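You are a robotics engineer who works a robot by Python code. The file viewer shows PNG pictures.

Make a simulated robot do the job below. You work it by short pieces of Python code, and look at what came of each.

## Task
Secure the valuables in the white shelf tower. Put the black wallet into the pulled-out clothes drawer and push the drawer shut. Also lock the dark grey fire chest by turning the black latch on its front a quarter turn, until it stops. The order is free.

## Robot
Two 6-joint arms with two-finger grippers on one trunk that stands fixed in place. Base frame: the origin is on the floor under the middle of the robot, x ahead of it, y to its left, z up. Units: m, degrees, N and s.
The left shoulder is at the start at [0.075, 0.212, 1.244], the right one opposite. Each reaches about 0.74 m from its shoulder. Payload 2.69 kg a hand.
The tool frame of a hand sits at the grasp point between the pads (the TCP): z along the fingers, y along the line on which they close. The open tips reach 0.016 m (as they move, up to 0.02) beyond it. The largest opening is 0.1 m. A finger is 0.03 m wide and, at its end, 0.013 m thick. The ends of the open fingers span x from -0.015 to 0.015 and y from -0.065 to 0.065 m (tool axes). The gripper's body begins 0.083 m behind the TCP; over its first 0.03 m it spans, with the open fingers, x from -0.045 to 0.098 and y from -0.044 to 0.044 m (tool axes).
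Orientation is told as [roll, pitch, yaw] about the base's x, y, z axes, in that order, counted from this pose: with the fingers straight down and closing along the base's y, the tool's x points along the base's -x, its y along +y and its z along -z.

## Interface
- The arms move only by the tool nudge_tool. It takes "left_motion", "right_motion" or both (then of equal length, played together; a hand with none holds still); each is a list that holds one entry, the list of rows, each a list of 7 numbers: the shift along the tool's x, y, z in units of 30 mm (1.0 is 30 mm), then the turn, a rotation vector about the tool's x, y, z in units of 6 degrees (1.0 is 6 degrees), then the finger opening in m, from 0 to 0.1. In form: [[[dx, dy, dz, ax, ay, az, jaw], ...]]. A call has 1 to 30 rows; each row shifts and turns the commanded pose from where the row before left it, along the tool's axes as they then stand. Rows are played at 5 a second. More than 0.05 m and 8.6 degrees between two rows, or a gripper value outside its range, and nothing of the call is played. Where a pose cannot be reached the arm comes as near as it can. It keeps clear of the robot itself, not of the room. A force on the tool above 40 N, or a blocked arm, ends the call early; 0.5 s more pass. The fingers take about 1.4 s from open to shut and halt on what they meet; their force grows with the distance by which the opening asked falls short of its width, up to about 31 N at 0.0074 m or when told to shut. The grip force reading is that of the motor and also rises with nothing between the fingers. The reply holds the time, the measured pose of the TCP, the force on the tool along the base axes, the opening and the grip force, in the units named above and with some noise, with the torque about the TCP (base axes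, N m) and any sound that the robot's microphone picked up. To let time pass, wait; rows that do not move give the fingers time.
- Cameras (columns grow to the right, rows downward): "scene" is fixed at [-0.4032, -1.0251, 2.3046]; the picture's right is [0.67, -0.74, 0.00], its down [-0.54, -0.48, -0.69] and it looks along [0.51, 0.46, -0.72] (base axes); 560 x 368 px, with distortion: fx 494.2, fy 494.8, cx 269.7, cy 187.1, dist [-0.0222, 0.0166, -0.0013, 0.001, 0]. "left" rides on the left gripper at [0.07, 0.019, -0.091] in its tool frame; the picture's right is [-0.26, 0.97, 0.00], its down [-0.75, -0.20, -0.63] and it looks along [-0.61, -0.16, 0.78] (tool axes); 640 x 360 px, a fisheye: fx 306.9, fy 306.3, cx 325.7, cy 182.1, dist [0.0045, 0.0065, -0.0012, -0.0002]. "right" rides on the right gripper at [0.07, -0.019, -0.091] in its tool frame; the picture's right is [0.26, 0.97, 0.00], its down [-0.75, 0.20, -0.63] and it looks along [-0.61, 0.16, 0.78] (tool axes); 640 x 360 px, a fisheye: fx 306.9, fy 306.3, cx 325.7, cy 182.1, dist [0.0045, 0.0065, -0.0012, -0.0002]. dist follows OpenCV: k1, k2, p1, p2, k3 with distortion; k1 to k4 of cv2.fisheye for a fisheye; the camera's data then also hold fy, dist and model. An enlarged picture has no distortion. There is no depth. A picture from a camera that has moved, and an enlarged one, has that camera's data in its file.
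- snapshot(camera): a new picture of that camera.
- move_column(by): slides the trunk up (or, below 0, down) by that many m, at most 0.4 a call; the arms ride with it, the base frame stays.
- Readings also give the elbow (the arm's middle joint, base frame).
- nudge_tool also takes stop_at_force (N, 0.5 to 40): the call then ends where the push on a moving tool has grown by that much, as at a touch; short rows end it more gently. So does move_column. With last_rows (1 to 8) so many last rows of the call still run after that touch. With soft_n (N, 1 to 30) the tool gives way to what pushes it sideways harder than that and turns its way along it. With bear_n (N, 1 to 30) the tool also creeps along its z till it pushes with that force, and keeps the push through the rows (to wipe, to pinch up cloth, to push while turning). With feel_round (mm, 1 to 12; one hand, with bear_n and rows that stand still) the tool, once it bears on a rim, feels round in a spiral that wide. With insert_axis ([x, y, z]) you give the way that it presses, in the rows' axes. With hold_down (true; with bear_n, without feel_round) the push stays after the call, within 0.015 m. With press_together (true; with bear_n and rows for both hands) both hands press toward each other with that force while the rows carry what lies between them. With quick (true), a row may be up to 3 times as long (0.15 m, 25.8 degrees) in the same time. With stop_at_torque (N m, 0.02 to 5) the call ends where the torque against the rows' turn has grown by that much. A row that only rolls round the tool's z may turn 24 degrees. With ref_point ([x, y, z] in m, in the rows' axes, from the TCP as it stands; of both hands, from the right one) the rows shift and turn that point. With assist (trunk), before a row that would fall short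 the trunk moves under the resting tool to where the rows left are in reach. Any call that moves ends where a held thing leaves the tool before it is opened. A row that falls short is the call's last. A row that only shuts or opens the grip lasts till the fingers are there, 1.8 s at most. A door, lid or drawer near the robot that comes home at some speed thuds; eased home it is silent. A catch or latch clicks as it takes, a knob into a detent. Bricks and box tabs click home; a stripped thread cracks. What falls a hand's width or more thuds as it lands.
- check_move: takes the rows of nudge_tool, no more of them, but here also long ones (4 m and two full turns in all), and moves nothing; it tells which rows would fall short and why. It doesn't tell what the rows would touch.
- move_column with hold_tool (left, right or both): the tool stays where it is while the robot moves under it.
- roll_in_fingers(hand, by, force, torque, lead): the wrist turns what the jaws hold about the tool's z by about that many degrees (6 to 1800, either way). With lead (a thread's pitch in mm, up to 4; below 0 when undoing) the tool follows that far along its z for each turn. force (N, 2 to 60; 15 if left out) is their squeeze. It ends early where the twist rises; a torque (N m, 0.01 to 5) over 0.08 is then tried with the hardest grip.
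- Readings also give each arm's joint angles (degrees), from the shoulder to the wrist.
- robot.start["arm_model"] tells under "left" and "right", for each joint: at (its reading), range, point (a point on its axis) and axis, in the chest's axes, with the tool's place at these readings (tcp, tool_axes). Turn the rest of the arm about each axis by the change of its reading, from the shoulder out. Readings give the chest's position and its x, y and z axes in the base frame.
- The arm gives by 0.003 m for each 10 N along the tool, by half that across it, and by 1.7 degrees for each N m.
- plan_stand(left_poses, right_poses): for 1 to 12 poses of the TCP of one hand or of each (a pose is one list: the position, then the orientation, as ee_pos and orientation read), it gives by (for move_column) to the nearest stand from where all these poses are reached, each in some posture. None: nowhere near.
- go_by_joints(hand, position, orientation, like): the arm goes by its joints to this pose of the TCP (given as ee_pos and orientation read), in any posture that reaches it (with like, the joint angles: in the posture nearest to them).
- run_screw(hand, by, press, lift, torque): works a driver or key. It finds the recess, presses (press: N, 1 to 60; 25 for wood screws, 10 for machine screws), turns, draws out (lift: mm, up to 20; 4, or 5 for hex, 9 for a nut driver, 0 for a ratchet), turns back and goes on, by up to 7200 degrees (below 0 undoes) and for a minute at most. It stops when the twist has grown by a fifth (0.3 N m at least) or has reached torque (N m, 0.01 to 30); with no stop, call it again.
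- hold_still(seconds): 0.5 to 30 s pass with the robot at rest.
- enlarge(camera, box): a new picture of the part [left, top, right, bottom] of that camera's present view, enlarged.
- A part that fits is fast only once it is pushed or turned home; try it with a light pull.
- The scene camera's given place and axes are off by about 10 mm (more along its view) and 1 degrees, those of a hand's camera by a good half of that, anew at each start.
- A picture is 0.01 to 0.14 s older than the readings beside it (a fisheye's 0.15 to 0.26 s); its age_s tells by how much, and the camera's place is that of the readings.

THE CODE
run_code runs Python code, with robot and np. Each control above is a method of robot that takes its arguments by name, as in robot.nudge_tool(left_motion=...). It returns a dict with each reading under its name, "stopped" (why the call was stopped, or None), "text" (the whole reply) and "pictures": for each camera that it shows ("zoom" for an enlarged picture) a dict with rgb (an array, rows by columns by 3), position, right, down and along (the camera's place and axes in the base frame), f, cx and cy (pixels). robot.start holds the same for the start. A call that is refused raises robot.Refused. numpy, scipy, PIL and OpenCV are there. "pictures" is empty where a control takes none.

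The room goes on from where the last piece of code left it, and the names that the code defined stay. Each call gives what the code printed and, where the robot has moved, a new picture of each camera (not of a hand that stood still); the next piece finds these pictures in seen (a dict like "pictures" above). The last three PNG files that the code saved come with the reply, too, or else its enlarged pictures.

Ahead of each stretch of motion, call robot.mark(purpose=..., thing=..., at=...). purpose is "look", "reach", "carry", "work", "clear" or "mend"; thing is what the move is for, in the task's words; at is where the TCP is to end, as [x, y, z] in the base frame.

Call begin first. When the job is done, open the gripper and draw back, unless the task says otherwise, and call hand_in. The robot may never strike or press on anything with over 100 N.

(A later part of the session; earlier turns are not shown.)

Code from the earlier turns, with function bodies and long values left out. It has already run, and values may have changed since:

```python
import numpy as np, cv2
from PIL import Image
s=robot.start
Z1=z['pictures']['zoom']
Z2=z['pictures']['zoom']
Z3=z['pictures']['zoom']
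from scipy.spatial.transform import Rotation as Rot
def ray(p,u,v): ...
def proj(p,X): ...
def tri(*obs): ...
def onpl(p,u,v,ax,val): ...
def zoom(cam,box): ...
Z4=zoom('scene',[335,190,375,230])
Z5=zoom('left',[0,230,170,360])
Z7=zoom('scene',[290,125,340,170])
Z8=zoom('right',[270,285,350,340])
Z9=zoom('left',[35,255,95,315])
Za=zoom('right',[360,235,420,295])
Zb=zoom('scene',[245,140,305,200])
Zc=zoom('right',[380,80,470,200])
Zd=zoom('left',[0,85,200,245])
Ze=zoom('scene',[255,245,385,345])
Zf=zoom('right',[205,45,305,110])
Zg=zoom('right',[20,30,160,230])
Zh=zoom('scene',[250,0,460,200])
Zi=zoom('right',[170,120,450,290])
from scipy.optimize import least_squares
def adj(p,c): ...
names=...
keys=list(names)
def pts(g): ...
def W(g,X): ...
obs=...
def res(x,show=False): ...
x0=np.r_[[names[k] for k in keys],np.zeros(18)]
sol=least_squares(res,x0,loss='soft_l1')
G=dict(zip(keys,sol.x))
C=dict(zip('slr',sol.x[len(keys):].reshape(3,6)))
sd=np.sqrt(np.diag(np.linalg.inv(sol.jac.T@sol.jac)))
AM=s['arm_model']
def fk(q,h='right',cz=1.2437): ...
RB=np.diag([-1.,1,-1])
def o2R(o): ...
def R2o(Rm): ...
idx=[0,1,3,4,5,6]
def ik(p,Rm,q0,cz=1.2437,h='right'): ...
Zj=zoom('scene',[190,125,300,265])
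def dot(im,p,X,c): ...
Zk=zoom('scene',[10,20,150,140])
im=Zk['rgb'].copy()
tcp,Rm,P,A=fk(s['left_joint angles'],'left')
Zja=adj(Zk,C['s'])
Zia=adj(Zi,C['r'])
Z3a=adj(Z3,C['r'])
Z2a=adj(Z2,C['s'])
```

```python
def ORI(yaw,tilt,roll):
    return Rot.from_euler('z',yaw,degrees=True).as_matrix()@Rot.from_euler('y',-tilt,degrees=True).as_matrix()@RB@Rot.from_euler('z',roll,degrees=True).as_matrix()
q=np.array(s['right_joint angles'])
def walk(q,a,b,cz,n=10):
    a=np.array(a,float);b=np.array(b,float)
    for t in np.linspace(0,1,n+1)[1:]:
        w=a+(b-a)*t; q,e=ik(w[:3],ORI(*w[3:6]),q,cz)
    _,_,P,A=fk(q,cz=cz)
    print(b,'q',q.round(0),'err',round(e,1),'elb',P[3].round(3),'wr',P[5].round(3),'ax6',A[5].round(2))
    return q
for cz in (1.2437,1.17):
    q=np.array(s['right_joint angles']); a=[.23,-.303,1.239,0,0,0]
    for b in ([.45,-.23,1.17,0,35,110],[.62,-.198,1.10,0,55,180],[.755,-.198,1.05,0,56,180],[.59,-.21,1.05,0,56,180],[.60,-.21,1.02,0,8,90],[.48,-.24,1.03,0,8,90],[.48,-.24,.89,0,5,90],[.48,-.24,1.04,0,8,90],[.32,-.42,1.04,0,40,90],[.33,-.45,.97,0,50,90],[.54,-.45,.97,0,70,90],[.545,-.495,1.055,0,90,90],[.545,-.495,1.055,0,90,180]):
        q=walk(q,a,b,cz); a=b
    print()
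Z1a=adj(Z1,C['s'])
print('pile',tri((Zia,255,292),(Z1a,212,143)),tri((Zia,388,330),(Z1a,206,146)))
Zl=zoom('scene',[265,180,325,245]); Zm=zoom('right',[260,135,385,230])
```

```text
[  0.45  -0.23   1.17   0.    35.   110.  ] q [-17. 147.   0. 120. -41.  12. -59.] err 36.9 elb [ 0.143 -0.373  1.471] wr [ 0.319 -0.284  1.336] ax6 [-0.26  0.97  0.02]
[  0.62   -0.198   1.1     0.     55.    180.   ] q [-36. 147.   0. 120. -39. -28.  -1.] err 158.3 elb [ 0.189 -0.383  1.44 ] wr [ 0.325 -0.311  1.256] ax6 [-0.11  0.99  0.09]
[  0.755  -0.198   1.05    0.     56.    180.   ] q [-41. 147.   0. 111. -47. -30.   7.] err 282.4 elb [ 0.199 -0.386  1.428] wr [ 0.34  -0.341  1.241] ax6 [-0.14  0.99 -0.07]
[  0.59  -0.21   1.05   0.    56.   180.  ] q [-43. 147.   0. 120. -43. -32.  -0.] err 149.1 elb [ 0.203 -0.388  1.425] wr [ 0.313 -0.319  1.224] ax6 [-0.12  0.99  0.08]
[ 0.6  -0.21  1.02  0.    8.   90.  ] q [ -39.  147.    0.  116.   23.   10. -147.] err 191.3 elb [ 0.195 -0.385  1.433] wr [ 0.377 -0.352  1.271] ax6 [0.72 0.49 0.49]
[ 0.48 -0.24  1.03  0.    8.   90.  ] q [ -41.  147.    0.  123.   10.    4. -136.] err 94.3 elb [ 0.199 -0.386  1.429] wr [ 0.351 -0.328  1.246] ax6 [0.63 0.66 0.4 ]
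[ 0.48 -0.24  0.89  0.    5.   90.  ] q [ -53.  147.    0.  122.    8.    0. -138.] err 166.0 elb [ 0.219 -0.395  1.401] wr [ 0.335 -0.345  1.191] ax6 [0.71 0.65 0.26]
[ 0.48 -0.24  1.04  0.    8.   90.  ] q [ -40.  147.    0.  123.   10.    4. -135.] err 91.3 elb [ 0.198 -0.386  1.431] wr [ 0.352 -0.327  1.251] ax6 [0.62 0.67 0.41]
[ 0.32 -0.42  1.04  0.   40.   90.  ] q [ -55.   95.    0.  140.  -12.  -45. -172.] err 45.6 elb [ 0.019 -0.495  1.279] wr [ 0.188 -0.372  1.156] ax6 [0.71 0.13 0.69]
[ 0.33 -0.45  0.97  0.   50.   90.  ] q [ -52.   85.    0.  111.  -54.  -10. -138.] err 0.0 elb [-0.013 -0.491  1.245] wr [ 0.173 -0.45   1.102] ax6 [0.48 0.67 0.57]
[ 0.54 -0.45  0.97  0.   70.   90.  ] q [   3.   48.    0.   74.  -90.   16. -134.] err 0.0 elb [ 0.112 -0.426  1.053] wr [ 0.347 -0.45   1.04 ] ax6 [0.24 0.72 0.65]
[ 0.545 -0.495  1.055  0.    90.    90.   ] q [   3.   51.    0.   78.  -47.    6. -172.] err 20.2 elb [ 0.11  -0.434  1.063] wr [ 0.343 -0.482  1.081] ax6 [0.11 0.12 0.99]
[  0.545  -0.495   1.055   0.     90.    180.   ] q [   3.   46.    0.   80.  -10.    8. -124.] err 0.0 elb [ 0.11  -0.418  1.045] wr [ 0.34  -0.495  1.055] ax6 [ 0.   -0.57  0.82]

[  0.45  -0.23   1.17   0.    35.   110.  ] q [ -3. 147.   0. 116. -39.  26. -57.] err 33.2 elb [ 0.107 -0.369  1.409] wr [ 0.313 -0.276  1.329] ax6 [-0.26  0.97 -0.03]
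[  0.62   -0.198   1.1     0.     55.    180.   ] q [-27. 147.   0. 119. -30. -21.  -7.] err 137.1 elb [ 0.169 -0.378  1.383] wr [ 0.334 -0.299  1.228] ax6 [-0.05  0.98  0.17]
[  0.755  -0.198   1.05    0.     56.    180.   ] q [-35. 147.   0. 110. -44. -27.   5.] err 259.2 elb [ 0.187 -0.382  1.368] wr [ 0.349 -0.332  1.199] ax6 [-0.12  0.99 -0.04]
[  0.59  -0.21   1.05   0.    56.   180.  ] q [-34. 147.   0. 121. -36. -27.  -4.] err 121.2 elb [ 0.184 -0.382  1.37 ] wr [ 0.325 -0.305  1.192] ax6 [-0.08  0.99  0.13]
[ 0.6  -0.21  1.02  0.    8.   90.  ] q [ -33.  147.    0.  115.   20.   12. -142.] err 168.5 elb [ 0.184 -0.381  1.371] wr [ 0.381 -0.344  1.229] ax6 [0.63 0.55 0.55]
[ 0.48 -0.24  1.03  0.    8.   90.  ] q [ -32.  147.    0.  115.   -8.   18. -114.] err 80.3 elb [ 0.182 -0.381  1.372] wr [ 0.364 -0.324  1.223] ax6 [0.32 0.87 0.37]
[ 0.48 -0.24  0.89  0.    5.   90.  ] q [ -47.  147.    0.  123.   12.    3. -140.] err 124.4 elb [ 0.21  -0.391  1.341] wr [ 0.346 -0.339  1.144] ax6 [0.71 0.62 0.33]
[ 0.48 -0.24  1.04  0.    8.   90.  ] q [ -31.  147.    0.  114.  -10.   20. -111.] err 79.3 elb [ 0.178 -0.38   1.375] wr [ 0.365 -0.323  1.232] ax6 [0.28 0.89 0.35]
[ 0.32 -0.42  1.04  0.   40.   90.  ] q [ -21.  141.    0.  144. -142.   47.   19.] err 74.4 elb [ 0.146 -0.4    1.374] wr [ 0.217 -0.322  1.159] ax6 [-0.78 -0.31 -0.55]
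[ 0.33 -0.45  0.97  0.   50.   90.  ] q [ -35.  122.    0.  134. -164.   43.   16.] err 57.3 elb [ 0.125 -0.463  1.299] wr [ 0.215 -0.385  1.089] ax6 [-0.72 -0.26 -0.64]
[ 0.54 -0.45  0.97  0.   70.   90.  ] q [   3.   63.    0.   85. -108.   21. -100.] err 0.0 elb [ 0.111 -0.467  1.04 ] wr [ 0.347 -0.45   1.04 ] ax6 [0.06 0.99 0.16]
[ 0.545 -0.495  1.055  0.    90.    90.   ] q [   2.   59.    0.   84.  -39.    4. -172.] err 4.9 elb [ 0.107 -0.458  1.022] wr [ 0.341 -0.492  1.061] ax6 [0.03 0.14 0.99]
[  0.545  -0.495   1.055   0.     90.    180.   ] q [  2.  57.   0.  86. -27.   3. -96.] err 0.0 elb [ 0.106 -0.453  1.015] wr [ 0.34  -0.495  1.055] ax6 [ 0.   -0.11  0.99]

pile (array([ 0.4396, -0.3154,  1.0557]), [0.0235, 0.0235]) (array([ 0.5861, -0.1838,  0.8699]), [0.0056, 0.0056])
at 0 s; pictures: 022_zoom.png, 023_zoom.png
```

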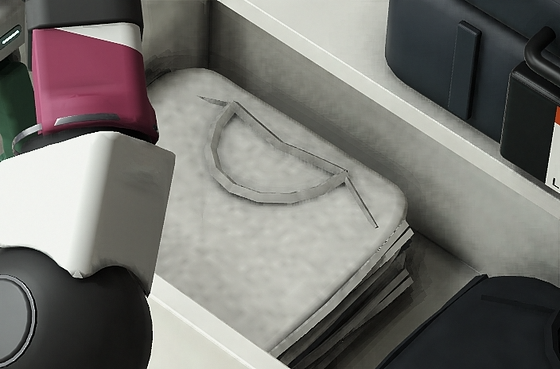

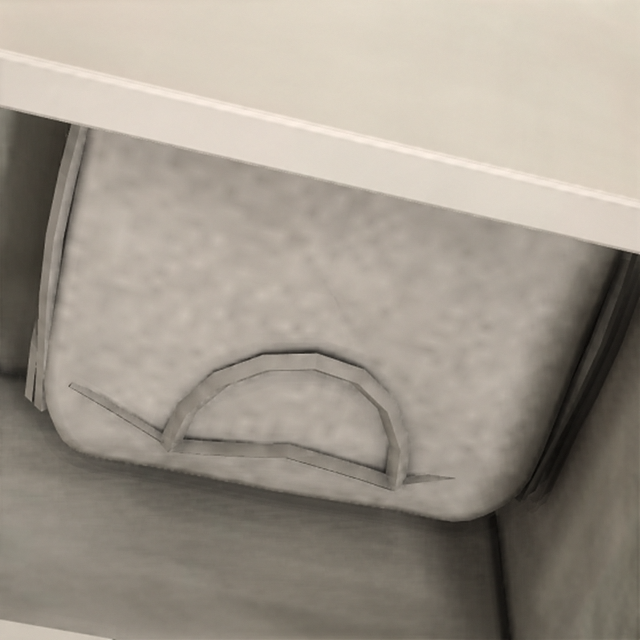

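```python
Zla=adj(Zl,C['s']);Zma=adj(Zm,C['r'])
print('pile',tri((Zla,236,103),(Zma,396,488)),tri((Zla,346,172),(Zma,170,450)),tri((Zla,377,227),(Zma,70,384)))
rng=np.random.default_rng(0)
def allik(p,Rm,cz,n=40):
    rg=np.array(AM['right']['range']); out=[]
    for _ in range(n):
        q,e=ik(np.array(p),Rm,rng.uniform(rg[:,0],rg[:,1]+1e-9),cz)
        if e<1 and not any(np.abs(q-o).max()<2 for o in out): out.append(q)
    return out
for cz in (1.2437,1.15):
  for b in ([.23,-.303,1.239,0,0,0],[.60,-.198,1.10,0,55,180],[.755,-.198,1.05,0,56,180],[.60,-.21,1.02,0,8,90],[.48,-.24,.89,0,5,90]):
    print(cz,b)
    for q in allik(b[:3],ORI(*b[3:]),cz,25):
        _,_,P,A=fk(q,cz=cz); print('    q',q.round(0),'elb',P[3].round(3),'wr',P[5].round(3),'ax6',A[5].round(2))
```

```text
pile (array([ 0.6156, -0.1757,  0.8505]), [0.0004, 0.0004]) (array([ 0.6152, -0.2753,  0.8539]), [0.0005, 0.0005]) (array([ 0.5914, -0.3215,  0.8526]), [0.0002, 0.0002])
1.2437 [0.23, -0.303, 1.239, 0, 0, 0]
    q [  39.  106.    0.  123.  -53.  110. -134.] elb [ 0.106 -0.482  1.346] wr [ 0.23  -0.303  1.444] ax6 [-0.72  0.7  -0.  ]
    q [ 44. 131.   0. 142. 150. -89.  48.] elb [ 0.021 -0.432  1.425] wr [ 0.231 -0.302  1.444] ax6 [ 0.75 -0.66  0.  ]
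1.2437 [0.6, -0.198, 1.1, 0, 55, 180]
    q [  39.   25.    0.  106. -163.   88.   16.] elb [ 0.282 -0.309  1.064] wr [ 0.432 -0.198  1.217] ax6 [-0.16  0.96 -0.23]
    q [  39.   -2.    0.  108.   -8.  -91. -171.] elb [ 0.274 -0.181  1.034] wr [ 0.432 -0.198  1.218] ax6 [ 0.09 -0.99  0.12]
1.2437 [0.755, -0.198, 1.05, 0, 56, 180]
    q [  60.    6.    0.   45.   -2.  -48. -163.] elb [ 0.345 -0.19   1.126] wr [ 0.585 -0.198  1.165] ax6 [ 0.16 -0.96  0.24]
    q [  61.   19.    0.   41. -164.   46.    3.] elb [ 0.351 -0.254  1.145] wr [ 0.585 -0.198  1.165] ax6 [-0.03  1.   -0.04]
1.2437 [0.6, -0.21, 1.02, 0, 8, 90]
    q [  61.   23.    0.   53. -159.  106.  -86.] elb [ 0.35  -0.272  1.151] wr [ 0.571 -0.21   1.223] ax6 [-0.06  1.   -0.01]
    q [  60.    9.    0.   63.   13. -112.  104.] elb [ 0.346 -0.204  1.127] wr [ 0.572 -0.21   1.223] ax6 [ 0.24 -0.97  0.03]
1.2437 [0.48, -0.24, 0.89, 0, 5, 90]
    q [  28.    4.    0.   92.    5. -114.   99.] elb [ 0.237 -0.216  1.004] wr [ 0.462 -0.24   1.094] ax6 [ 0.15 -0.99  0.01]
    q [  29.   23.    0.   84. -156.  107.  -84.] elb [ 0.241 -0.311  1.029] wr [ 0.462 -0.24   1.094] ax6 [-0.11  0.99 -0.01]
1.15 [0.23, -0.303, 1.239, 0, 0, 0]
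    q [  29.  136.    0.  104.  -38.  107. -161.] elb [ 0.036 -0.412  1.356] wr [ 0.23  -0.303  1.444] ax6 [-0.33  0.95 -0.  ]
1.15 [0.6, -0.198, 1.1, 0, 55, 180]
    q [  53.   31.    0.  104. -156.  100.   19.] elb [ 0.325 -0.319  1.039] wr [ 0.432 -0.198  1.217] ax6 [-0.19  0.94 -0.27]
    q [  53.    5.    0.  109.   -3. -106. -167.] elb [ 0.326 -0.196  0.999] wr [ 0.432 -0.198  1.218] ax6 [ 0.13 -0.98  0.18]
1.15 [0.755, -0.198, 1.05, 0, 56, 180]
    q [  67.    9.    0.   53.    1.  -63. -165.] elb [ 0.361 -0.194  1.069] wr [ 0.585 -0.198  1.165] ax6 [ 0.15 -0.97  0.22]
    q [  68.   23.    0.   47. -162.   59.    4.] elb [ 0.363 -0.26   1.091] wr [ 0.585 -0.198  1.165] ax6 [-0.04  1.   -0.06]
1.15 [0.6, -0.21, 1.02, 0, 8, 90]
1.15 [0.48, -0.24, 0.89, 0, 5, 90]
at 0 s; pictures: none, as the robot has not moved
```

```python
qA=np.array([61,19,0,41,-160,46,3.])
for yaw in (-10,-5,0,5,10):
    for x,tilt in ((.76,56),(.76,52),(.68,52),(.59,52)):
        q,e=ik(np.array([x,-.198,1.047]),ORI(yaw,tilt,180),qA); _,_,P,A=fk(q)
        print(yaw,x,tilt,q.round(0),round(e,1),'wr',P[5].round(3),'link end',(P[5]-.092*A[5]).round(3))
q0=np.array(s['right_joint angles'])
q1,e=ik(np.array([.58,-.205,1.11]),ORI(0,45,180),[39,25,0,106,-160,88,16]); print(q1,e)
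for t in np.linspace(0,1,11):
    q=q0+(q1-q0)*t; p,Rm,P,A=fk(q); print(round(t,1),p.round(3),'z',Rm[:,2].round(2),'x',Rm[:,0].round(2),'elb',P[3].round(3),'wr',P[5].round(3))
```

```text
-10 0.76 56 [  67.   19.    0.   28. -164.   41.    7.] 21.9 wr [ 0.599 -0.197  1.166] link end [ 0.598 -0.289  1.169]
-10 0.76 52 [  79.   18.    0.    2. -164.   32.    5.] 14.6 wr [ 0.608 -0.187  1.176] link end [ 0.603 -0.279  1.179]
-10 0.68 52 [  47.   22.    0.   74. -164.   71.   15.] 24.4 wr [ 0.522 -0.204  1.179] link end [ 0.53  -0.295  1.19 ]
-10 0.59 52 [  34.   23.    0.  104. -164.   87.   21.] 22.8 wr [ 0.432 -0.202  1.181] link end [ 0.446 -0.291  1.2  ]
-5 0.76 56 [  64.   19.    0.   34. -164.   42.    5.] 10.4 wr [ 0.593 -0.197  1.163] link end [ 0.594 -0.289  1.167]
-5 0.76 52 [  68.   19.    0.   27. -164.   44.    4.] 7.9 wr [ 0.602 -0.194  1.175] link end [ 0.601 -0.286  1.178]
-5 0.68 52 [  46.   21.    0.   75. -164.   70.   11.] 13.4 wr [ 0.52  -0.203  1.176] link end [ 0.529 -0.294  1.186]
-5 0.59 52 [  33.   23.    0.  104. -164.   85.   17.] 12.2 wr [ 0.43  -0.201  1.177] link end [ 0.444 -0.291  1.195]
0 0.76 56 [  62.   19.    0.   36. -163.   43.    2.] 0.0 wr [ 0.59  -0.198  1.162] link end [ 0.591 -0.29   1.164]
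0 0.76 52 [  66.   19.    0.   30. -162.   45.    0.] 0.0 wr [ 0.598 -0.198  1.173] link end [ 0.598 -0.29   1.173]
0 0.68 52 [  46.   21.    0.   75. -164.   69.    8.] 2.3 wr [ 0.519 -0.201  1.174] link end [ 0.528 -0.292  1.183]
0 0.59 52 [  33.   22.    0.  105. -164.   84.   14.] 1.5 wr [ 0.429 -0.2    1.174] link end [ 0.443 -0.289  1.19 ]
5 0.76 56 [  62.   20.    0.   33. -154.   41.   -9.] 0.0 wr [ 0.591 -0.213  1.162] link end [ 0.591 -0.304  1.15 ]
5 0.76 52 [  66.   21.    0.   27. -153.   43.  -10.] 0.0 wr [ 0.599 -0.212  1.173] link end [ 0.597 -0.303  1.16 ]
5 0.68 52 [  46.   22.    0.   74. -159.   67.    3.] 0.0 wr [ 0.519 -0.212  1.173] link end [ 0.53  -0.303  1.177]
5 0.59 52 [  32.   25.    0.  103. -158.   81.   10.] 0.0 wr [ 0.429 -0.212  1.173] link end [ 0.447 -0.301  1.186]
10 0.76 56 [  63.   21.    0.   29. -144.   39.  -21.] 0.0 wr [ 0.593 -0.227  1.162] link end [ 0.589 -0.315  1.134]
10 0.76 52 [  67.   22.    0.   22. -144.   41.  -22.] 0.0 wr [ 0.601 -0.226  1.173] link end [ 0.595 -0.314  1.146]
10 0.68 52 [  46.   24.    0.   71. -152.   65.   -4.] 0.0 wr [ 0.521 -0.226  1.173] link end [ 0.533 -0.317  1.169]
10 0.59 52 [  32.   27.    0.  101. -152.   78.    6.] 0.0 wr [ 0.431 -0.226  1.173] link end [ 0.452 -0.315  1.181]
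[  44.29864592   28.77292558    0.          104.0060392  -155.91106067
  100.85580791   17.59222188] 6.520842870919552e-13
0.0 [ 0.23  -0.304  1.237] z [ 0.  0. -1.] x [-1. -0. -0.] elb [ 0.118 -0.484  1.334] wr [ 0.23  -0.304  1.442]
0.1 [ 0.273 -0.305  1.221] z [ 0.12  0.03 -0.99] x [-0.96  0.28 -0.11] elb [ 0.142 -0.487  1.307] wr [ 0.249 -0.311  1.425]
0.2 [ 0.317 -0.303  1.207] z [ 0.23  0.06 -0.97] x [-0.82  0.54 -0.16] elb [ 0.166 -0.486  1.279] wr [ 0.269 -0.314  1.406]
0.3 [ 0.359 -0.298  1.194] z [ 0.33  0.08 -0.94] x [-0.62  0.77 -0.15] elb [ 0.189 -0.479  1.251] wr [ 0.291 -0.314  1.387]
0.4 [ 0.4   -0.29   1.182] z [ 0.42  0.1  -0.9 ] x [-0.37  0.93 -0.07] elb [ 0.211 -0.468  1.223] wr [ 0.314 -0.31   1.367]
0.5 [ 0.438 -0.281  1.171] z [ 0.5   0.11 -0.86] x [-0.09  0.99  0.07] elb [ 0.232 -0.453  1.197] wr [ 0.336 -0.302  1.347]
0.6 [ 0.474 -0.269  1.16 ] z [ 0.56  0.1  -0.82] x [0.17 0.96 0.24] elb [ 0.251 -0.433  1.171] wr [ 0.359 -0.29   1.328]
0.7 [ 0.507 -0.256  1.148] z [ 0.61  0.09 -0.78] x [0.41 0.82 0.41] elb [ 0.267 -0.409  1.148] wr [ 0.38  -0.275  1.308]
0.8 [ 0.535 -0.241  1.136] z [ 0.66  0.07 -0.75] x [0.58 0.59 0.56] elb [ 0.281 -0.382  1.127] wr [ 0.401 -0.255  1.29 ]
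0.9 [ 0.56  -0.224  1.123] z [ 0.69  0.04 -0.73] x [0.68 0.31 0.66] elb [ 0.292 -0.352  1.108] wr [ 0.419 -0.232  1.272]
1.0 [ 0.58  -0.205  1.11 ] z [ 0.71  0.   -0.71] x [ 0.71 -0.    0.71] elb [ 0.3   -0.32   1.092] wr [ 0.435 -0.205  1.255]
at 0 s; pictures: none, as the robot has not moved
```

```python
pA=np.array([.655,-.198,1.105]); RA=ORI(2,56,180)
q1,e=ik(pA,RA,[44,25,0,80,-160,70,10]); print(q1.round(1),e, R2o(RA))
def camtop(p,Rm): return p+Rm@np.array([.10,-.027,-.105])
for t in np.linspace(0,1,11):
    q=q0+(q1-q0)*t; p,Rm,P,A=fk(q); print(round(t,1),p.round(3),'cam',camtop(p,Rm).round(3),'elb',P[3].round(3),'wr',P[5].round(3),'link',(P[5]-.092*A[5]).round(3))
print(robot.plan_stand(right_poses=[list(pA)+list(R2o(RA)),[.755,-.198,1.047]+list(R2o(RA)),[.6,-.21,1.02]+list(R2o(ORI(0,8,90)))]))
```

```text
[  45.5   24.5    0.    89.1 -161.3   77.3   10.7] 4.930706775315414e-13 [ 1.27222187e-14  5.60000000e+01 -1.78000000e+02]
0.0 [ 0.23  -0.304  1.237] cam [ 0.13  -0.331  1.342] elb [ 0.118 -0.484  1.334] wr [ 0.23  -0.304  1.442] link [ 0.299 -0.364  1.442]
0.1 [ 0.285 -0.3    1.225] cam [ 0.166 -0.305  1.312] elb [ 0.143 -0.487  1.305] wr [ 0.253 -0.315  1.427] link [ 0.319 -0.378  1.433]
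0.2 [ 0.339 -0.294  1.216] cam [ 0.213 -0.275  1.29 ] elb [ 0.169 -0.485  1.276] wr [ 0.278 -0.322  1.409] link [ 0.341 -0.389  1.419]
0.3 [ 0.392 -0.288  1.208] cam [ 0.269 -0.244  1.277] elb [ 0.194 -0.478  1.246] wr [ 0.306 -0.326  1.39 ] link [ 0.363 -0.397  1.402]
0.4 [ 0.443 -0.281  1.2  ] cam [ 0.331 -0.218  1.272] elb [ 0.217 -0.465  1.218] wr [ 0.334 -0.324  1.368] link [ 0.385 -0.4    1.382]
0.5 [ 0.49  -0.274  1.19 ] cam [ 0.394 -0.198  1.272] elb [ 0.239 -0.447  1.19 ] wr [ 0.364 -0.318  1.346] link [ 0.407 -0.398  1.359]
0.6 [ 0.533 -0.265  1.178] cam [ 0.455 -0.185  1.274] elb [ 0.258 -0.425  1.165] wr [ 0.392 -0.306  1.321] link [ 0.429 -0.389  1.334]
0.7 [ 0.572 -0.254  1.163] cam [ 0.511 -0.179  1.275] elb [ 0.275 -0.398  1.141] wr [ 0.42  -0.289  1.296] link [ 0.45  -0.375  1.308]
0.8 [ 0.606 -0.24   1.146] cam [ 0.559 -0.177  1.271] elb [ 0.289 -0.368  1.121] wr [ 0.445 -0.266  1.271] link [ 0.468 -0.354  1.282]
0.9 [ 0.633 -0.222  1.126] cam [ 0.596 -0.176  1.261] elb [ 0.299 -0.335  1.103] wr [ 0.467 -0.238  1.245] link [ 0.485 -0.327  1.257]
1.0 [ 0.655 -0.198  1.105] cam [ 0.623 -0.172  1.247] elb [ 0.306 -0.299  1.088] wr [ 0.485 -0.204  1.22 ] link [ 0.498 -0.294  1.234]
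{'stopped': None, 'text': 'by: 0.0', 'by': 0.0, 'pictures': {}}
at 0 s; pictures: scene
```

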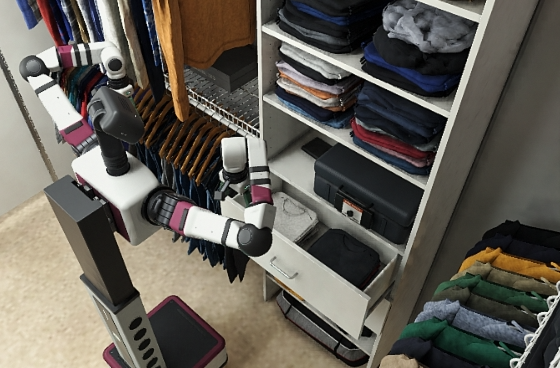

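```python
pA=np.array([.585,-.198,1.105]); RA=ORI(2,54,180)
q1,e=ik(pA,RA,[44,25,0,80,-160,70,10]); print(q1.round(1),e)
for t in np.linspace(0.6,1,5):
    q=q0+(q1-q0)*t; p,Rm,P,A=fk(q); print(round(t,1),p.round(3),'cam',camtop(p,Rm).round(3),'elb',P[3].round(3))
robot.mark(purpose='reach',thing='black wallet',at=[.76,-.198,1.047])
r=robot.go_by_joints(hand='right',position=list(pA),orientation=list(R2o(RA)),like=list(q1))
print(r['text'])
```

```text
[  38.4   27.4    0.   108.7 -158.7   90.5   16.4] 2.5538509705001397e-10
0.6 [ 0.48  -0.257  1.149] cam [ 0.406 -0.17   1.242] elb [ 0.243 -0.434  1.158]
0.7 [ 0.512 -0.244  1.138] cam [ 0.456 -0.16   1.246] elb [ 0.256 -0.41   1.131]
0.8 [ 0.541 -0.23   1.127] cam [ 0.5   -0.159  1.25 ] elb [ 0.267 -0.383  1.107]
0.9 [ 0.565 -0.214  1.116] cam [ 0.534 -0.164  1.251] elb [ 0.274 -0.353  1.086]
1.0 [ 0.585 -0.198  1.105] cam [ 0.558 -0.172  1.248] elb [ 0.279 -0.32   1.067]
Traceback (most recent call last):
  File "code13", line 7, in <module>
    r=robot.go_by_joints(hand='right',position=list(pA),orientation=list(R2o(RA)),like=list(q1))
Refused: it found no way there; nothing moved
at 0 s; pictures: scene
```

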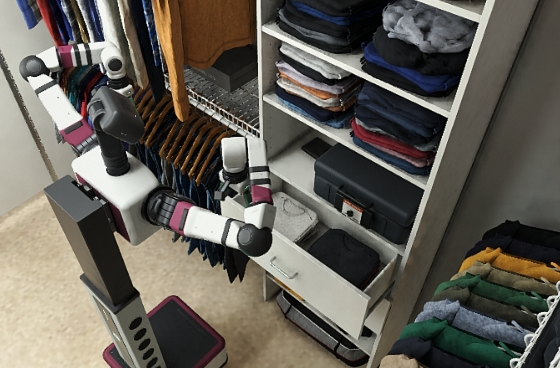

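```python
def to_rows(p,Rm,poses):
    rows=[]
    for p2,R2,j in poses:
        d=Rm.T@(np.array(p2)-p)/0.03; w=np.degrees(Rot.from_matrix(Rm.T@R2).as_rotvec())/6
        rows.append([float(v) for v in list(d)+list(w)+[j]]); p=np.array(p2);Rm=R2
    return rows
pc=np.array(s['right_ee_pos']); Rc=o2R(s['right_orientation'])
pf,Rf,_,_=fk(q0); dp=pc-pf
N=26
poses=[]
for t in np.linspace(0,1,N+1)[1:]:
    p,Rm,_,_=fk(q0+(q1-q0)*t); poses.append((p+dp*(1-t),Rm,0.1-0.055*t))
rows=to_rows(pc,Rc,poses)
print(np.abs(np.array(rows)).max(0), max(np.linalg.norm(r[3:6])*6 for r in rows))
c=robot.check_move(right_motion=[rows]); print(c['text'])
```

```text
[0.57577681 0.39596296 0.40483254 0.39080785 0.45656124 1.16702857
 0.09788462] 7.243518277658396
right hand would fall short: row 14, 15, 16, 17, 18, 19, 20, 21, 22, 23, 24, 25, 26 (row 14: joint 2 at its end (1 is at the shoulder); short by 0.009 m and 4.0 degrees; another posture of the arm reaches the last pose; with assist the robot looks for a place from which the rows are in reach)
at 0 s; pictures: scene
```

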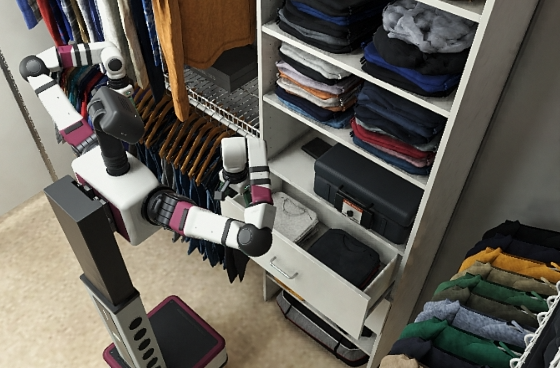

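```python
robot.mark(purpose='reach',thing='black wallet',at=[.76,-.198,1.047])
for t in (.8,.7,.6,.5):
    q=q0+(q1-q0)*t; p,Rm,P,A=fk(q)
    try:
        r=robot.go_by_joints(hand='right',position=[float(v) for v in p],orientation=[float(v) for v in R2o(Rm)],like=[float(v) for v in q])
        print(t,q.round(1),p.round(4),R2o(Rm).round(1)); print(r['text']); break
    except robot.Refused as e:
        print(t,'refused',e)
```

```text
0.8 [  38.9   42.4    0.   111.6 -137.8   95.1  -13.1] [ 0.5409 -0.2296  1.127 ] [  30.4   39.  -128.8]
t: 2.6
left_ee_pos: [0.2712, 0.2874, 1.2388]
left_orientation: [-0.1, 0.0, -0.1]
left_wrist_force: [-0.5, 0.1, 0.1]
left_moment: [-0.01, 0.01, 0.0]
left_width: 0.1004
left_finger_force: 0.1
left_joint angles: [14.1, 134.9, 0.0, 117.4, -43.4, 83.5, -156.8]
left_elbow: [0.0686, 0.4175, 1.4483]
right_ee_pos: [0.5407, -0.2283, 1.1262]
right_orientation: [30.4, 39.1, -128.9]
right_wrist_force: [-0.3, 0.1, 0.2]
right_moment: [0.0, 0.0, -0.01]
right_width: 0.1003
right_finger_force: 0.0
right_joint angles: [38.9, 42.4, 0.0, 111.8, -137.8, 95.1, -12.9]
right_elbow: [0.2674, -0.383, 1.1078]
trunk travel left (down, up): [-0.802, 0.138]
chest position: [0.0002, -0.0002, 1.2433]
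chest axes: [[1.0, 0.0, 0.0], [0.0, 1.0, 0.0001], [0.0, -0.0001, 1.0]]
at 3 s; pictures: scene, right
```

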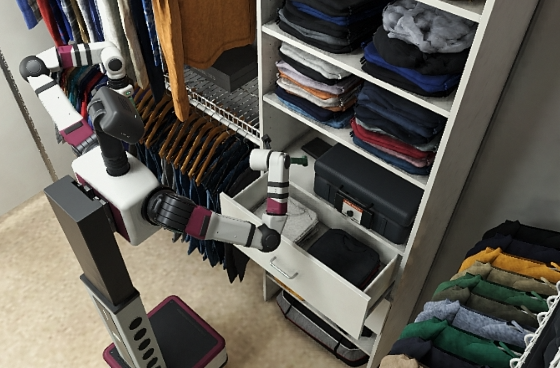

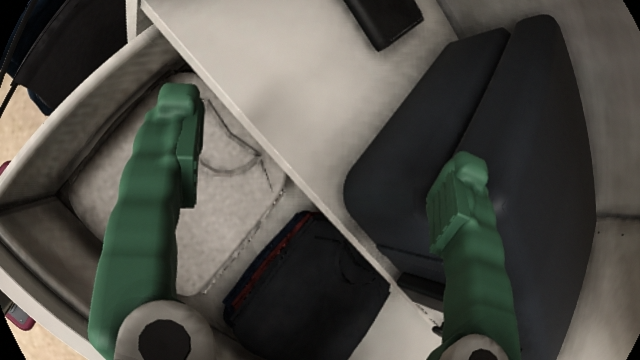

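```python
rd1=r; R1=seen['right']
Y1=zoom('right',[110,0,270,130]); Y2=zoom('right',[330,0,450,80]); Y3=zoom('right',[170,70,330,230])
print({a:(b if a!='rgb' else b.shape) for a,b in R1.items()})
```

```text
{'position': array([ 0.4978, -0.1816,  1.2251]), 'right': array([ 0.5791, -0.6079,  0.5432]), 'down': array([-0.7352, -0.6774,  0.0258]), 'along': array([ 0.3523, -0.4142, -0.8392]), 'f': 306.9, 'cx': 325.7, 'cy': 182.1, 'fy': 306.3, 'dist': array([ 0.0045,  0.0065, -0.0012, -0.0002]), 'model': 'fisheye', 'age_s': 0.236, 'rgb': (360, 640, 3)}
at 3 s; pictures: 032_zoom.png, 033_zoom.png, 034_zoom.png
```

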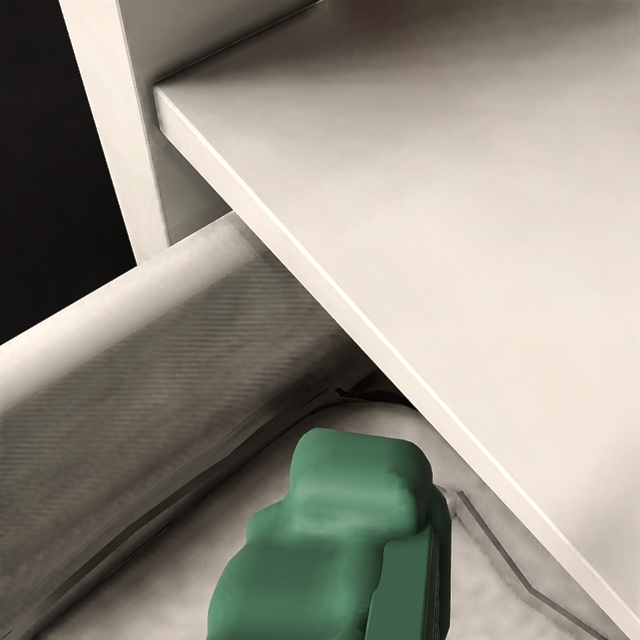

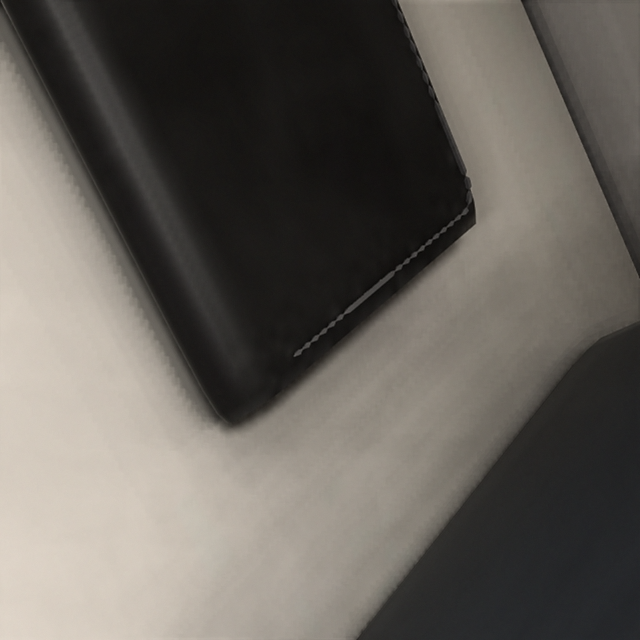

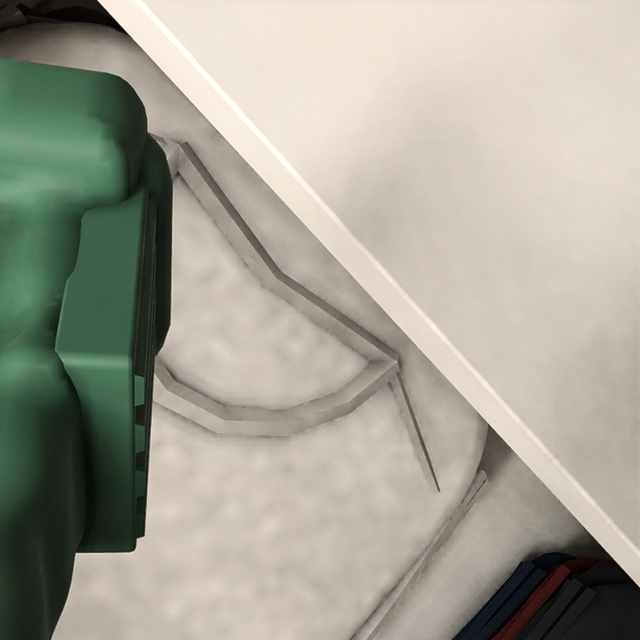

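```python
def adjc(p,c):  # correction in the camera's own axes
    q=dict(p); B=np.array([p['right'],p['down'],p['along']]).T
    B2=B@Rot.from_rotvec(c[3:]).as_matrix()
    q['position']=np.array(p['position'])+B@c[:3]; q['right'],q['down'],q['along']=B2.T
    return q
extra={'p1':[.615,-.176,.852],'p2':[.615,-.275,.852],'p3':[.591,-.3215,.852]}
obs+=[('sL','r',Y1,156,87),('w4','r',Y2,296,355),('w3','r',Y2,470,205),
 ('p1','s',Zl,236,103),('p1','r',Zm,396,488),('p2','s',Zl,346,172),('p2','r',Zm,170,450),('p2','r',Y3,398,362),('p3','s',Zl,377,227),('p3','r',Zm,70,384),('p3','r',Y3,438,490)]
lines=[('sL','sR','r',Y1,636,613),('sL','sR','r',Y3,630,542),('sL','sR','r',Y3,140,4),('sL','sR','r',Za,2,291),('sL','sR','r',Zi,40,368),('sL','sBL','r',Y1,320,2),('sL','sR','s',Zb,250,176),('sL','sR','s',Zb,540,358)]
def unpack(x):
    g=dict(zip(keys,x[:len(keys)])); c=dict(zip('slr',x[len(keys):len(keys)+18].reshape(3,6)))
    P={k:W(g,v) for k,v in pts(g).items()}; P.update(zip(extra,x[len(keys)+18:].reshape(-1,3)))
    return g,c,P
def res2(x,show=False):
    g,c,P=unpack(x); r=[]
    for n,cam,p,u,v in obs:
        o,d=ray(adjc(p,c[cam]),u,v); X=P[n]; e=(X-o)/np.linalg.norm(X-o)-d
        r+=list(e/(0.0008 if cam=='s' else 0.002 if cam=='r' else .004))
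        if show: print(n,cam,round(np.linalg.norm(e)*np.linalg.norm(X-o)*1000,1),end='; ')
    for a,b,cam,p,u,v in lines:
        o,d=ray(adjc(p,c[cam]),u,v); n=np.cross(P[a]-o,P[b]-o); e=n@d/np.linalg.norm(n)
        r.append(e/(0.0008 if cam=='s' else 0.002))
        if show: print('line',cam,round(e*1000,1),end='; ')
    for cam in 'slr':
        k=1 if cam=='s' else .55
        r+=list(c[cam][:3]/(0.007*k))+list(c[cam][3:]/(np.radians(.6)*k))
    return np.array(r)
def fit(show=True):
    global G,C,PT
    x0=np.r_[[G[k] for k in keys],np.zeros(18),np.array(list(extra.values())).ravel()]
    sol=least_squares(res2,x0,loss='soft_l1'); res2(sol.x,show)
    G,C,PT=unpack(sol.x); sd=np.sqrt(np.diag(np.linalg.inv(sol.jac.T@sol.jac)))
    print(); print({k:(round(float(G[k]),4),round(float(e),4)) for k,e in zip(keys,sd) if k in('th','xs','zs','wz','zu','kx','ky','kz','xf','zt')})
    print({k:(v[:3].round(4),np.degrees(v[3:]).round(2)) for k,v in C.items()})
    print({k:v.round(4).tolist() for k,v in PT.items()})
fit()
Y2a=adjc(Y2,C['r'])
print('wallet corner low',onpl(Y2a,230,427,2,G['zs']+.004),'back',onpl(Y2a,476,222,2,G['wz']-.002))
```

```text
dTR r 0.4; dTR l 2.8; dTR s 1.3; dTRb r 0.5; dTRb l 1.7; dTRb s 0.6; dBR r 1.4; dBR s 1.4; dBL r 0.6; dBL l 1.2; dTL l 1.5; hR r 0.3; hR s 1.7; hR l 2.8; hL r 0.2; hL s 1.5; hL l 3.6; sR r 1.9; sR l 1.5; sL r 0.2; uL s 0.9; uR s 0.5; uR l 4.0; lTL s 0.1; lTL l 0.2; lTR s 0.1; lTR l 0.9; lBL s 0.6; lBL l 0.7; lBL r 0.3; lBR s 0.0; k s 0.1; k l 0.8; w1 r 0.9; w1 s 0.8; w2 r 0.2; w2 s 0.3; w3 r 1.3; w4 r 0.1; sBL r 0.2; sL r 0.7; w4 r 0.0; w3 r 0.2; p1 s 0.1; p1 r 0.1; p2 s 0.3; p2 r 0.4; p2 r 0.1; p3 s 0.6; p3 r 1.0; p3 r 0.4; line r -1.2; line r 3.8; line r 0.8; line r -0.3; line r 3.5; line r -0.9; line s 1.0; line s 0.3; 
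{'th': (-0.0043, 0.0042), 'xf': (0.3549, 0.0021), 'zt': (1.0028, 0.0047), 'xs': (0.5768, 0.0028), 'zs': (1.0042, 0.0049), 'zu': (1.3209, 0.0043), 'kx': (0.556, 0.0036), 'ky': (-0.4902, 0.0022), 'kz': (1.0545, 0.0054), 'wz': (1.0256, 0.005)}
{'s': (array([-0.0055,  0.0018,  0.0008]), array([ 0.09, -0.53, -0.02])), 'l': (array([ 0.0013,  0.0006, -0.0022]), array([-0.76, -0.03, -0.03])), 'r': (array([-0.    ,  0.0027,  0.0039]), array([ 0.44,  0.19, -0.13]))}
{'dTR': [0.3536, -0.712, 1.0028], 'dTRb': [0.3689, -0.712, 1.0028], 'dBR': [0.3536, -0.712, 0.7516], 'dBL': [0.3563, -0.068, 0.7516], 'dTL': [0.3563, -0.068, 1.0028], 'hR': [0.3548, -0.4391, 0.875], 'hL': [0.3552, -0.3391, 0.875], 'sR': [0.5756, -0.6976, 1.0042], 'sL': [0.5782, -0.0813, 1.0042], 'uL': [0.5782, -0.0813, 1.3209], 'uR': [0.5756, -0.6976, 1.3209], 'lTL': [0.5677, -0.453, 1.0911], 'lTR': [0.5679, -0.5277, 1.0911], 'lBL': [0.5677, -0.453, 1.0212], 'lBR': [0.5679, -0.5277, 1.0212], 'k': [0.5556, -0.4901, 1.0545], 'w1': [0.8169, -0.1457, 1.0256], 'w2': [0.7428, -0.1402, 1.0256], 'w3': [0.8056, -0.2481, 1.0256], 'w4': [0.7335, -0.2417, 1.0256], 'sBL': [0.8979, -0.0827, 1.0042], 'p1': [0.6133, -0.1714, 0.8508], 'p2': [0.6121, -0.2715, 0.8556], 'p3': [0.5903, -0.3165, 0.8513]}
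wallet corner low [ 0.7262 -0.2465  1.0082] back [ 0.8078 -0.2527  1.0236]
at 3 s; pictures: none, as the robot has not moved
```

```python
from scipy.interpolate import PchipInterpolator
def R2ytr(Rm):
    z=Rm[:,2]; tilt=np.degrees(np.arccos(np.clip(-z[2],-1,1))); yaw=np.degrees(np.arctan2(z[1],z[0]))
    M=ORI(yaw,tilt,0).T@Rm; roll=np.degrees(np.arctan2(M[1,0],M[0,0]))
    return yaw,tilt,roll%360
def cur(r): return np.array(r['right_ee_pos']),o2R(r['right_orientation'])
def path(r,wps,step=0.03,ang=7.0,ease=True,jaw0=None):
    """wps: [x,y,z,yaw,tilt,roll,jaw]; smooth curve from the present pose"""
    p,Rm=cur(r); w0=np.array(wps[0],float)
    f=lambda a: np.r_[np.degrees(Rot.from_matrix(ORI(*a)@Rm.T).as_rotvec()),1e-3*(a-w0[3:6])]
    a=least_squares(f,w0[3:6]).x
    Wp=np.array([list(p)+list(a)+[min(.1,r['right_width']) if jaw0 is None else jaw0]]+[list(w) for w in wps],float)
    def cost(a,b): return max(np.linalg.norm(a[:3]-b[:3])/step,np.degrees(Rot.from_matrix(ORI(*a[3:6]).T@ORI(*b[3:6])).magnitude())/ang,1e-6)
    T=np.r_[0,np.cumsum([cost(Wp[i],Wp[i+1]) for i in range(len(Wp)-1)])]
    sp=PchipInterpolator(T,Wp); D=sp(np.linspace(0,T[-1],300))
    L=np.r_[0,np.cumsum([cost(D[i],D[i+1]) for i in range(299)])]
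    n=int(np.ceil(L[-1]))+(2 if ease else 0)
    v=np.ones(n)
    if ease and n>=4: v[0]=.5;v[-1]=.35;v[-2]=.7
    sv=np.cumsum(v)/v.sum()*L[-1]
    out=sp(np.interp(sv,L,np.linspace(0,T[-1],300)))
    poses=[(w[:3],ORI(*w[3:6]),float(np.clip(w[6],0,.1))) for w in out]
    return to_rows(p,Rm,poses),poses
def sim(r,poses,every=1,cz=None):
    q=np.array(r['right_joint angles']); cz=cz or r['chest position'][2]; Q=[]
    for i,(p,Rm,j) in enumerate(poses):
        q,e=ik(np.array(p),Rm,q,cz); _,_,P,A=fk(q,cz=cz); Q.append(q)
        if i%every==0 or i==len(poses)-1: print(i,np.round(p,3),q.round(0),round(e,1),'elb',P[3].round(3),'wr',P[5].round(3),'lnk',(P[5]-.092*A[5]).round(3))
    return Q
def show(r):
    print({k:r[k] for k in r if k.startswith('right_') or k in('t','stopped','chest position')})
    ex=[l for l in r['text'].split('\n') if not l.startswith(('left_','right_','chest','trunk','t:'))]
    print(ex)
print(R2ytr(cur(r)[1]))
rows,poses=path(r,[[.62,-.198,1.105,4,54,172,.07],[.69,-.193,1.088,3,56,180,.045],[.745,-.193,1.075,3,56,180,.04]])
sim(r,poses)
c=robot.check_move(right_motion=[rows]); print(c['text'])
```

```text
(np.float64(8.168991065394078), np.float64(47.98303380746171), np.float64(148.09053477602345))
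0 [ 0.546 -0.225  1.125] [  39.   41.    0.  111. -140.   95.  -11.] 0.0 elb [ 0.27  -0.375  1.102] wr [ 0.393 -0.245  1.26 ] lnk [ 0.424 -0.329  1.282]
1 [ 0.558 -0.217  1.121] [  39.   37.    0.  110. -145.   94.   -7.] 0.0 elb [ 0.275 -0.361  1.093] wr [ 0.402 -0.236  1.253] lnk [ 0.43  -0.321  1.274]
2 [ 0.574 -0.21   1.117] [  40.   34.    0.  108. -149.   92.   -3.] 0.0 elb [ 0.28  -0.346  1.086] wr [ 0.414 -0.226  1.245] lnk [ 0.439 -0.312  1.265]
3 [ 0.593 -0.203  1.112] [  41.   30.    0.  104. -153.   89.    1.] 0.0 elb [ 0.286 -0.33   1.081] wr [ 0.431 -0.217  1.236] lnk [ 0.452 -0.305  1.254]
4 [ 0.618 -0.198  1.106] [  42.   27.    0.   99. -157.   84.    4.] 0.0 elb [ 0.293 -0.315  1.079] wr [ 0.452 -0.21   1.226] lnk [ 0.47  -0.299  1.242]
5 [ 0.643 -0.195  1.099] [  44.   25.    0.   92. -160.   79.    6.] 0.0 elb [ 0.3   -0.303  1.082] wr [ 0.475 -0.206  1.217] lnk [ 0.49  -0.296  1.23 ]
6 [ 0.668 -0.194  1.093] [  46.   23.    0.   84. -161.   73.    7.] 0.0 elb [ 0.309 -0.292  1.088] wr [ 0.499 -0.203  1.209] lnk [ 0.511 -0.293  1.22 ]
7 [ 0.693 -0.193  1.087] [  50.   22.    0.   75. -162.   67.    6.] 0.0 elb [ 0.32  -0.283  1.1  ] wr [ 0.523 -0.202  1.202] lnk [ 0.534 -0.293  1.21 ]
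8 [ 0.718 -0.193  1.081] [  54.   21.    0.   64. -161.   61.    4.] 0.0 elb [ 0.332 -0.274  1.116] wr [ 0.549 -0.202  1.196] lnk [ 0.557 -0.293  1.201]
9 [ 0.736 -0.193  1.077] [  57.   21.    0.   55. -161.   56.    2.] 0.0 elb [ 0.342 -0.267  1.131] wr [ 0.566 -0.202  1.192] lnk [ 0.573 -0.294  1.194]
10 [ 0.745 -0.193  1.075] [  59.   21.    0.   49. -160.   52.    0.] 0.0 elb [ 0.347 -0.263  1.14 ] wr [ 0.575 -0.202  1.19 ] lnk [ 0.58  -0.294  1.19 ]
every row is in reach
at 3 s; pictures: scene
```

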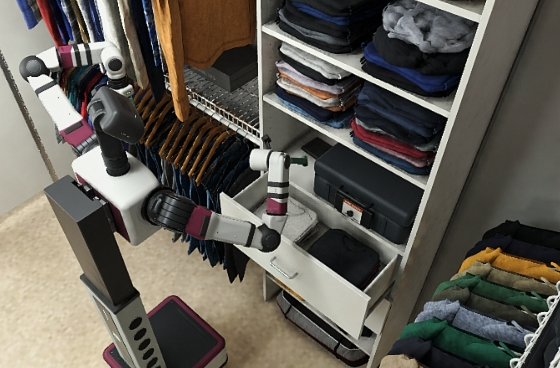

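```python
r=robot.nudge_tool(right_motion=[rows]); show(r); rd2=r
print(R2ytr(cur(r)[1]))
```

```text
{'stopped': None, 't': 5.3, 'right_ee_pos': [0.745, -0.1947, 1.074], 'right_orientation': [0.1, 55.9, -176.7], 'right_wrist_force': [0.4, 0.1, 0.2], 'right_moment': [0.01, 0.03, 0.06], 'right_width': 0.0402, 'right_finger_force': 0.1, 'right_joint angles': [59.2, 20.9, 0.0, 49.4, -160.1, 52.6, 0.2], 'right_elbow': [0.3476, -0.2624, 1.1406], 'chest position': [0.0004, 0.0001, 1.2433]}
["right joints allow a turn about the tool's z of: [170.0, -170.0]"]
(np.float64(3.1792359091800706), np.float64(55.900059083801395), np.float64(179.93229497591693))
at 5 s; pictures: scene, right
```

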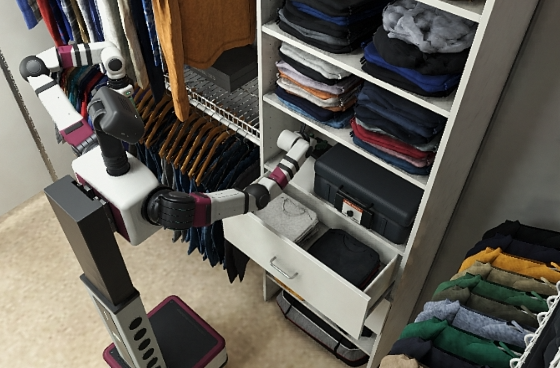

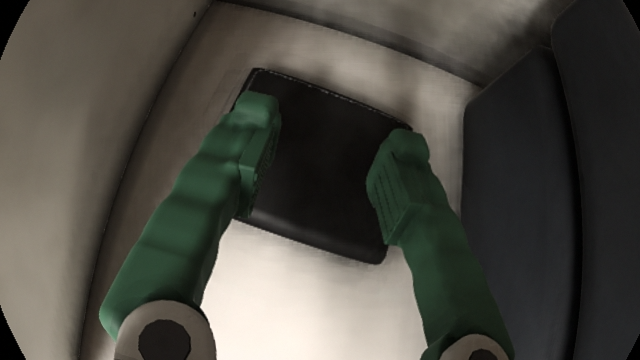

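```python
R2=seen['right']
Y4=zoom('right',[200,40,440,280])
im=np.clip((Y4['rgb']/255.)**0.55*255,0,255).astype(np.uint8)
Y4a=adjc(Y4,C['r'])
for k in ('w1','w2','w3','w4'): dot(im,Y4a,PT[k],(255,0,0))
Image.fromarray(im).resize((960,960)).save('a.png')
Y5=zoom('scene',[250,110,360,200]); Image.fromarray(Y5['rgb']).save('b.png')
```

```text
at 5 s; pictures: a.png, b.png
```

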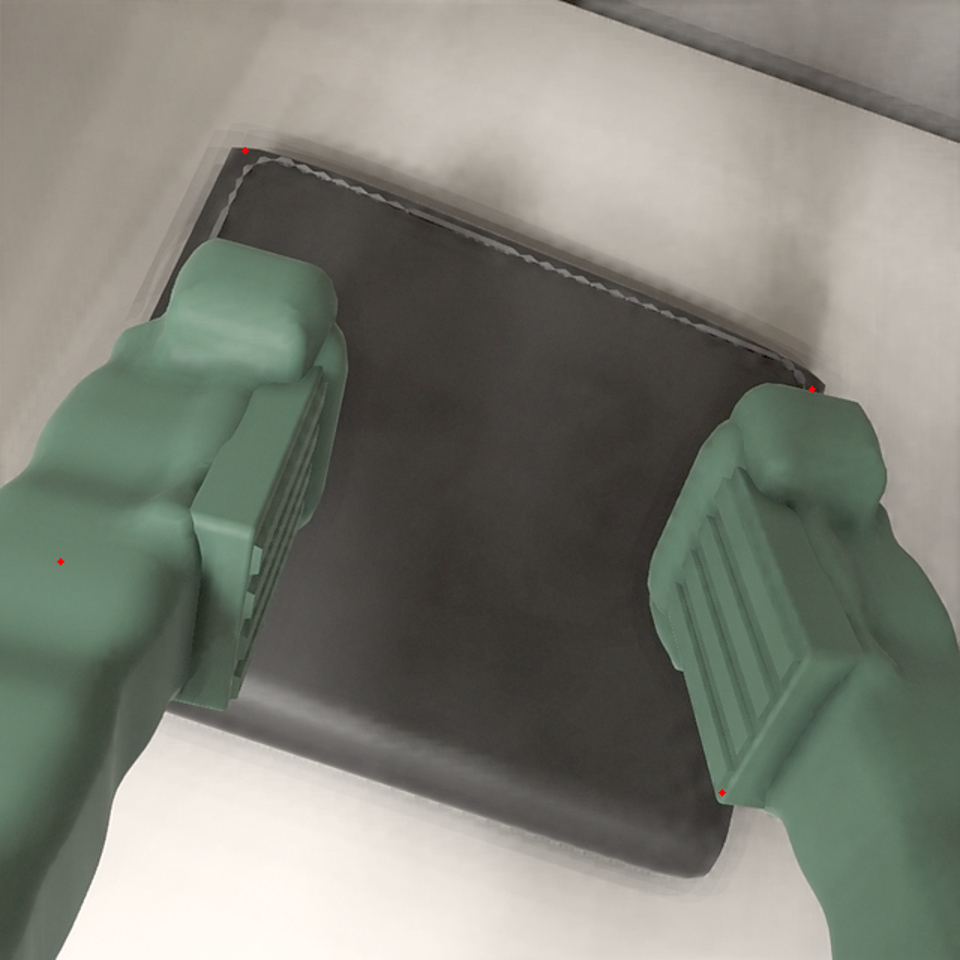

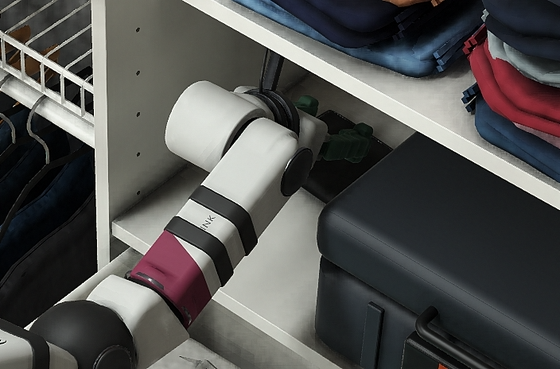

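```python
obs+=[('w1','r',Y4,250/1.5,157/1.5),('w3','r',Y4,803/1.5,376/1.5)]
fit(False)
Y4a=adjc(Y4,C['r'])
bl=onpl(Y4a,233/1.5,147/1.5,2,G['wz']-.003); br=onpl(Y4a,826/1.5,386/1.5,2,G['wz']-.003)
f1=onpl(Y4a,170/1.5,712/1.5,2,G['zs']+.008); f2=onpl(Y4a,680/1.5,876/1.5,2,G['zs']+.008)
b1=onpl(Y4a,290/1.5,155/1.5,2,G['wz']-.003); b2=onpl(Y4a,780/1.5,350/1.5,2,G['wz']-.003)
print(bl,br,f1,f2,b1,b2)
u=(b1-b2)[:2]; u/=np.linalg.norm(u); n=np.array([u[1],-u[0]]); print('yaw',np.degrees(np.arctan2(n[1],n[0])),'depth',(b1-f1)[:2]@n,(b2-f2)[:2]@n,'width',np.linalg.norm(bl-br))
print('centre',(bl+br)[:2]/2-n*0.044)
```

```text
{'th': (-0.0036, 0.004), 'xf': (0.3545, 0.002), 'zt': (1.0025, 0.0042), 'xs': (0.5776, 0.0026), 'zs': (1.0031, 0.0045), 'zu': (1.32, 0.0039), 'kx': (0.5563, 0.0035), 'ky': (-0.4907, 0.0021), 'kz': (1.0538, 0.0051), 'wz': (1.0239, 0.0044)}
{'s': (array([-0.0059,  0.002 , -0.0016]), array([ 0.08, -0.51, -0.03])), 'l': (array([ 0.0016,  0.0005, -0.0025]), array([-0.68, -0.03, -0.06])), 'r': (array([-0.0003,  0.0021,  0.0031]), array([ 0.45,  0.23, -0.2 ]))}
{'dTR': [0.3534, -0.713, 1.0025], 'dTRb': [0.3688, -0.7131, 1.0025], 'dBR': [0.3534, -0.713, 0.7507], 'dBL': [0.3558, -0.0679, 0.7507], 'dTL': [0.3558, -0.0679, 1.0025], 'hR': [0.3544, -0.4397, 0.8742], 'hL': [0.3548, -0.3395, 0.8742], 'sR': [0.5765, -0.6983, 1.0031], 'sL': [0.5787, -0.0798, 1.0031], 'uL': [0.5787, -0.0798, 1.32], 'uR': [0.5765, -0.6983, 1.32], 'lTL': [0.5681, -0.4535, 1.0904], 'lTR': [0.5682, -0.5282, 1.0904], 'lBL': [0.5681, -0.4535, 1.0205], 'lBR': [0.5682, -0.5282, 1.0205], 'k': [0.556, -0.4906, 1.0538], 'w1': [0.818, -0.1457, 1.0239], 'w2': [0.7445, -0.1392, 1.0239], 'w3': [0.8095, -0.247, 1.0239], 'w4': [0.7363, -0.2413, 1.0239], 'sBL': [0.8998, -0.081, 1.0031], 'p1': [0.6147, -0.1706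, 0.8482], 'p2': [0.613, -0.2713, 0.8537], 'p3': [0.5911, -0.3166, 0.8497]}
[ 0.821  -0.1421  1.0209] [ 0.8109 -0.2528  1.0209] [ 0.7283 -0.1585  1.0111] [ 0.7217 -0.2426  1.0111] [ 0.823  -0.1513  1.0209] [ 0.8152 -0.2432  1.0209]
yaw -4.851344508211225 depth 0.09375182493766974 0.09321577619057479 width 0.11115979489005907
centre [ 0.77210763 -0.19372888]
at 5 s; pictures: none, as the robot has not moved
```

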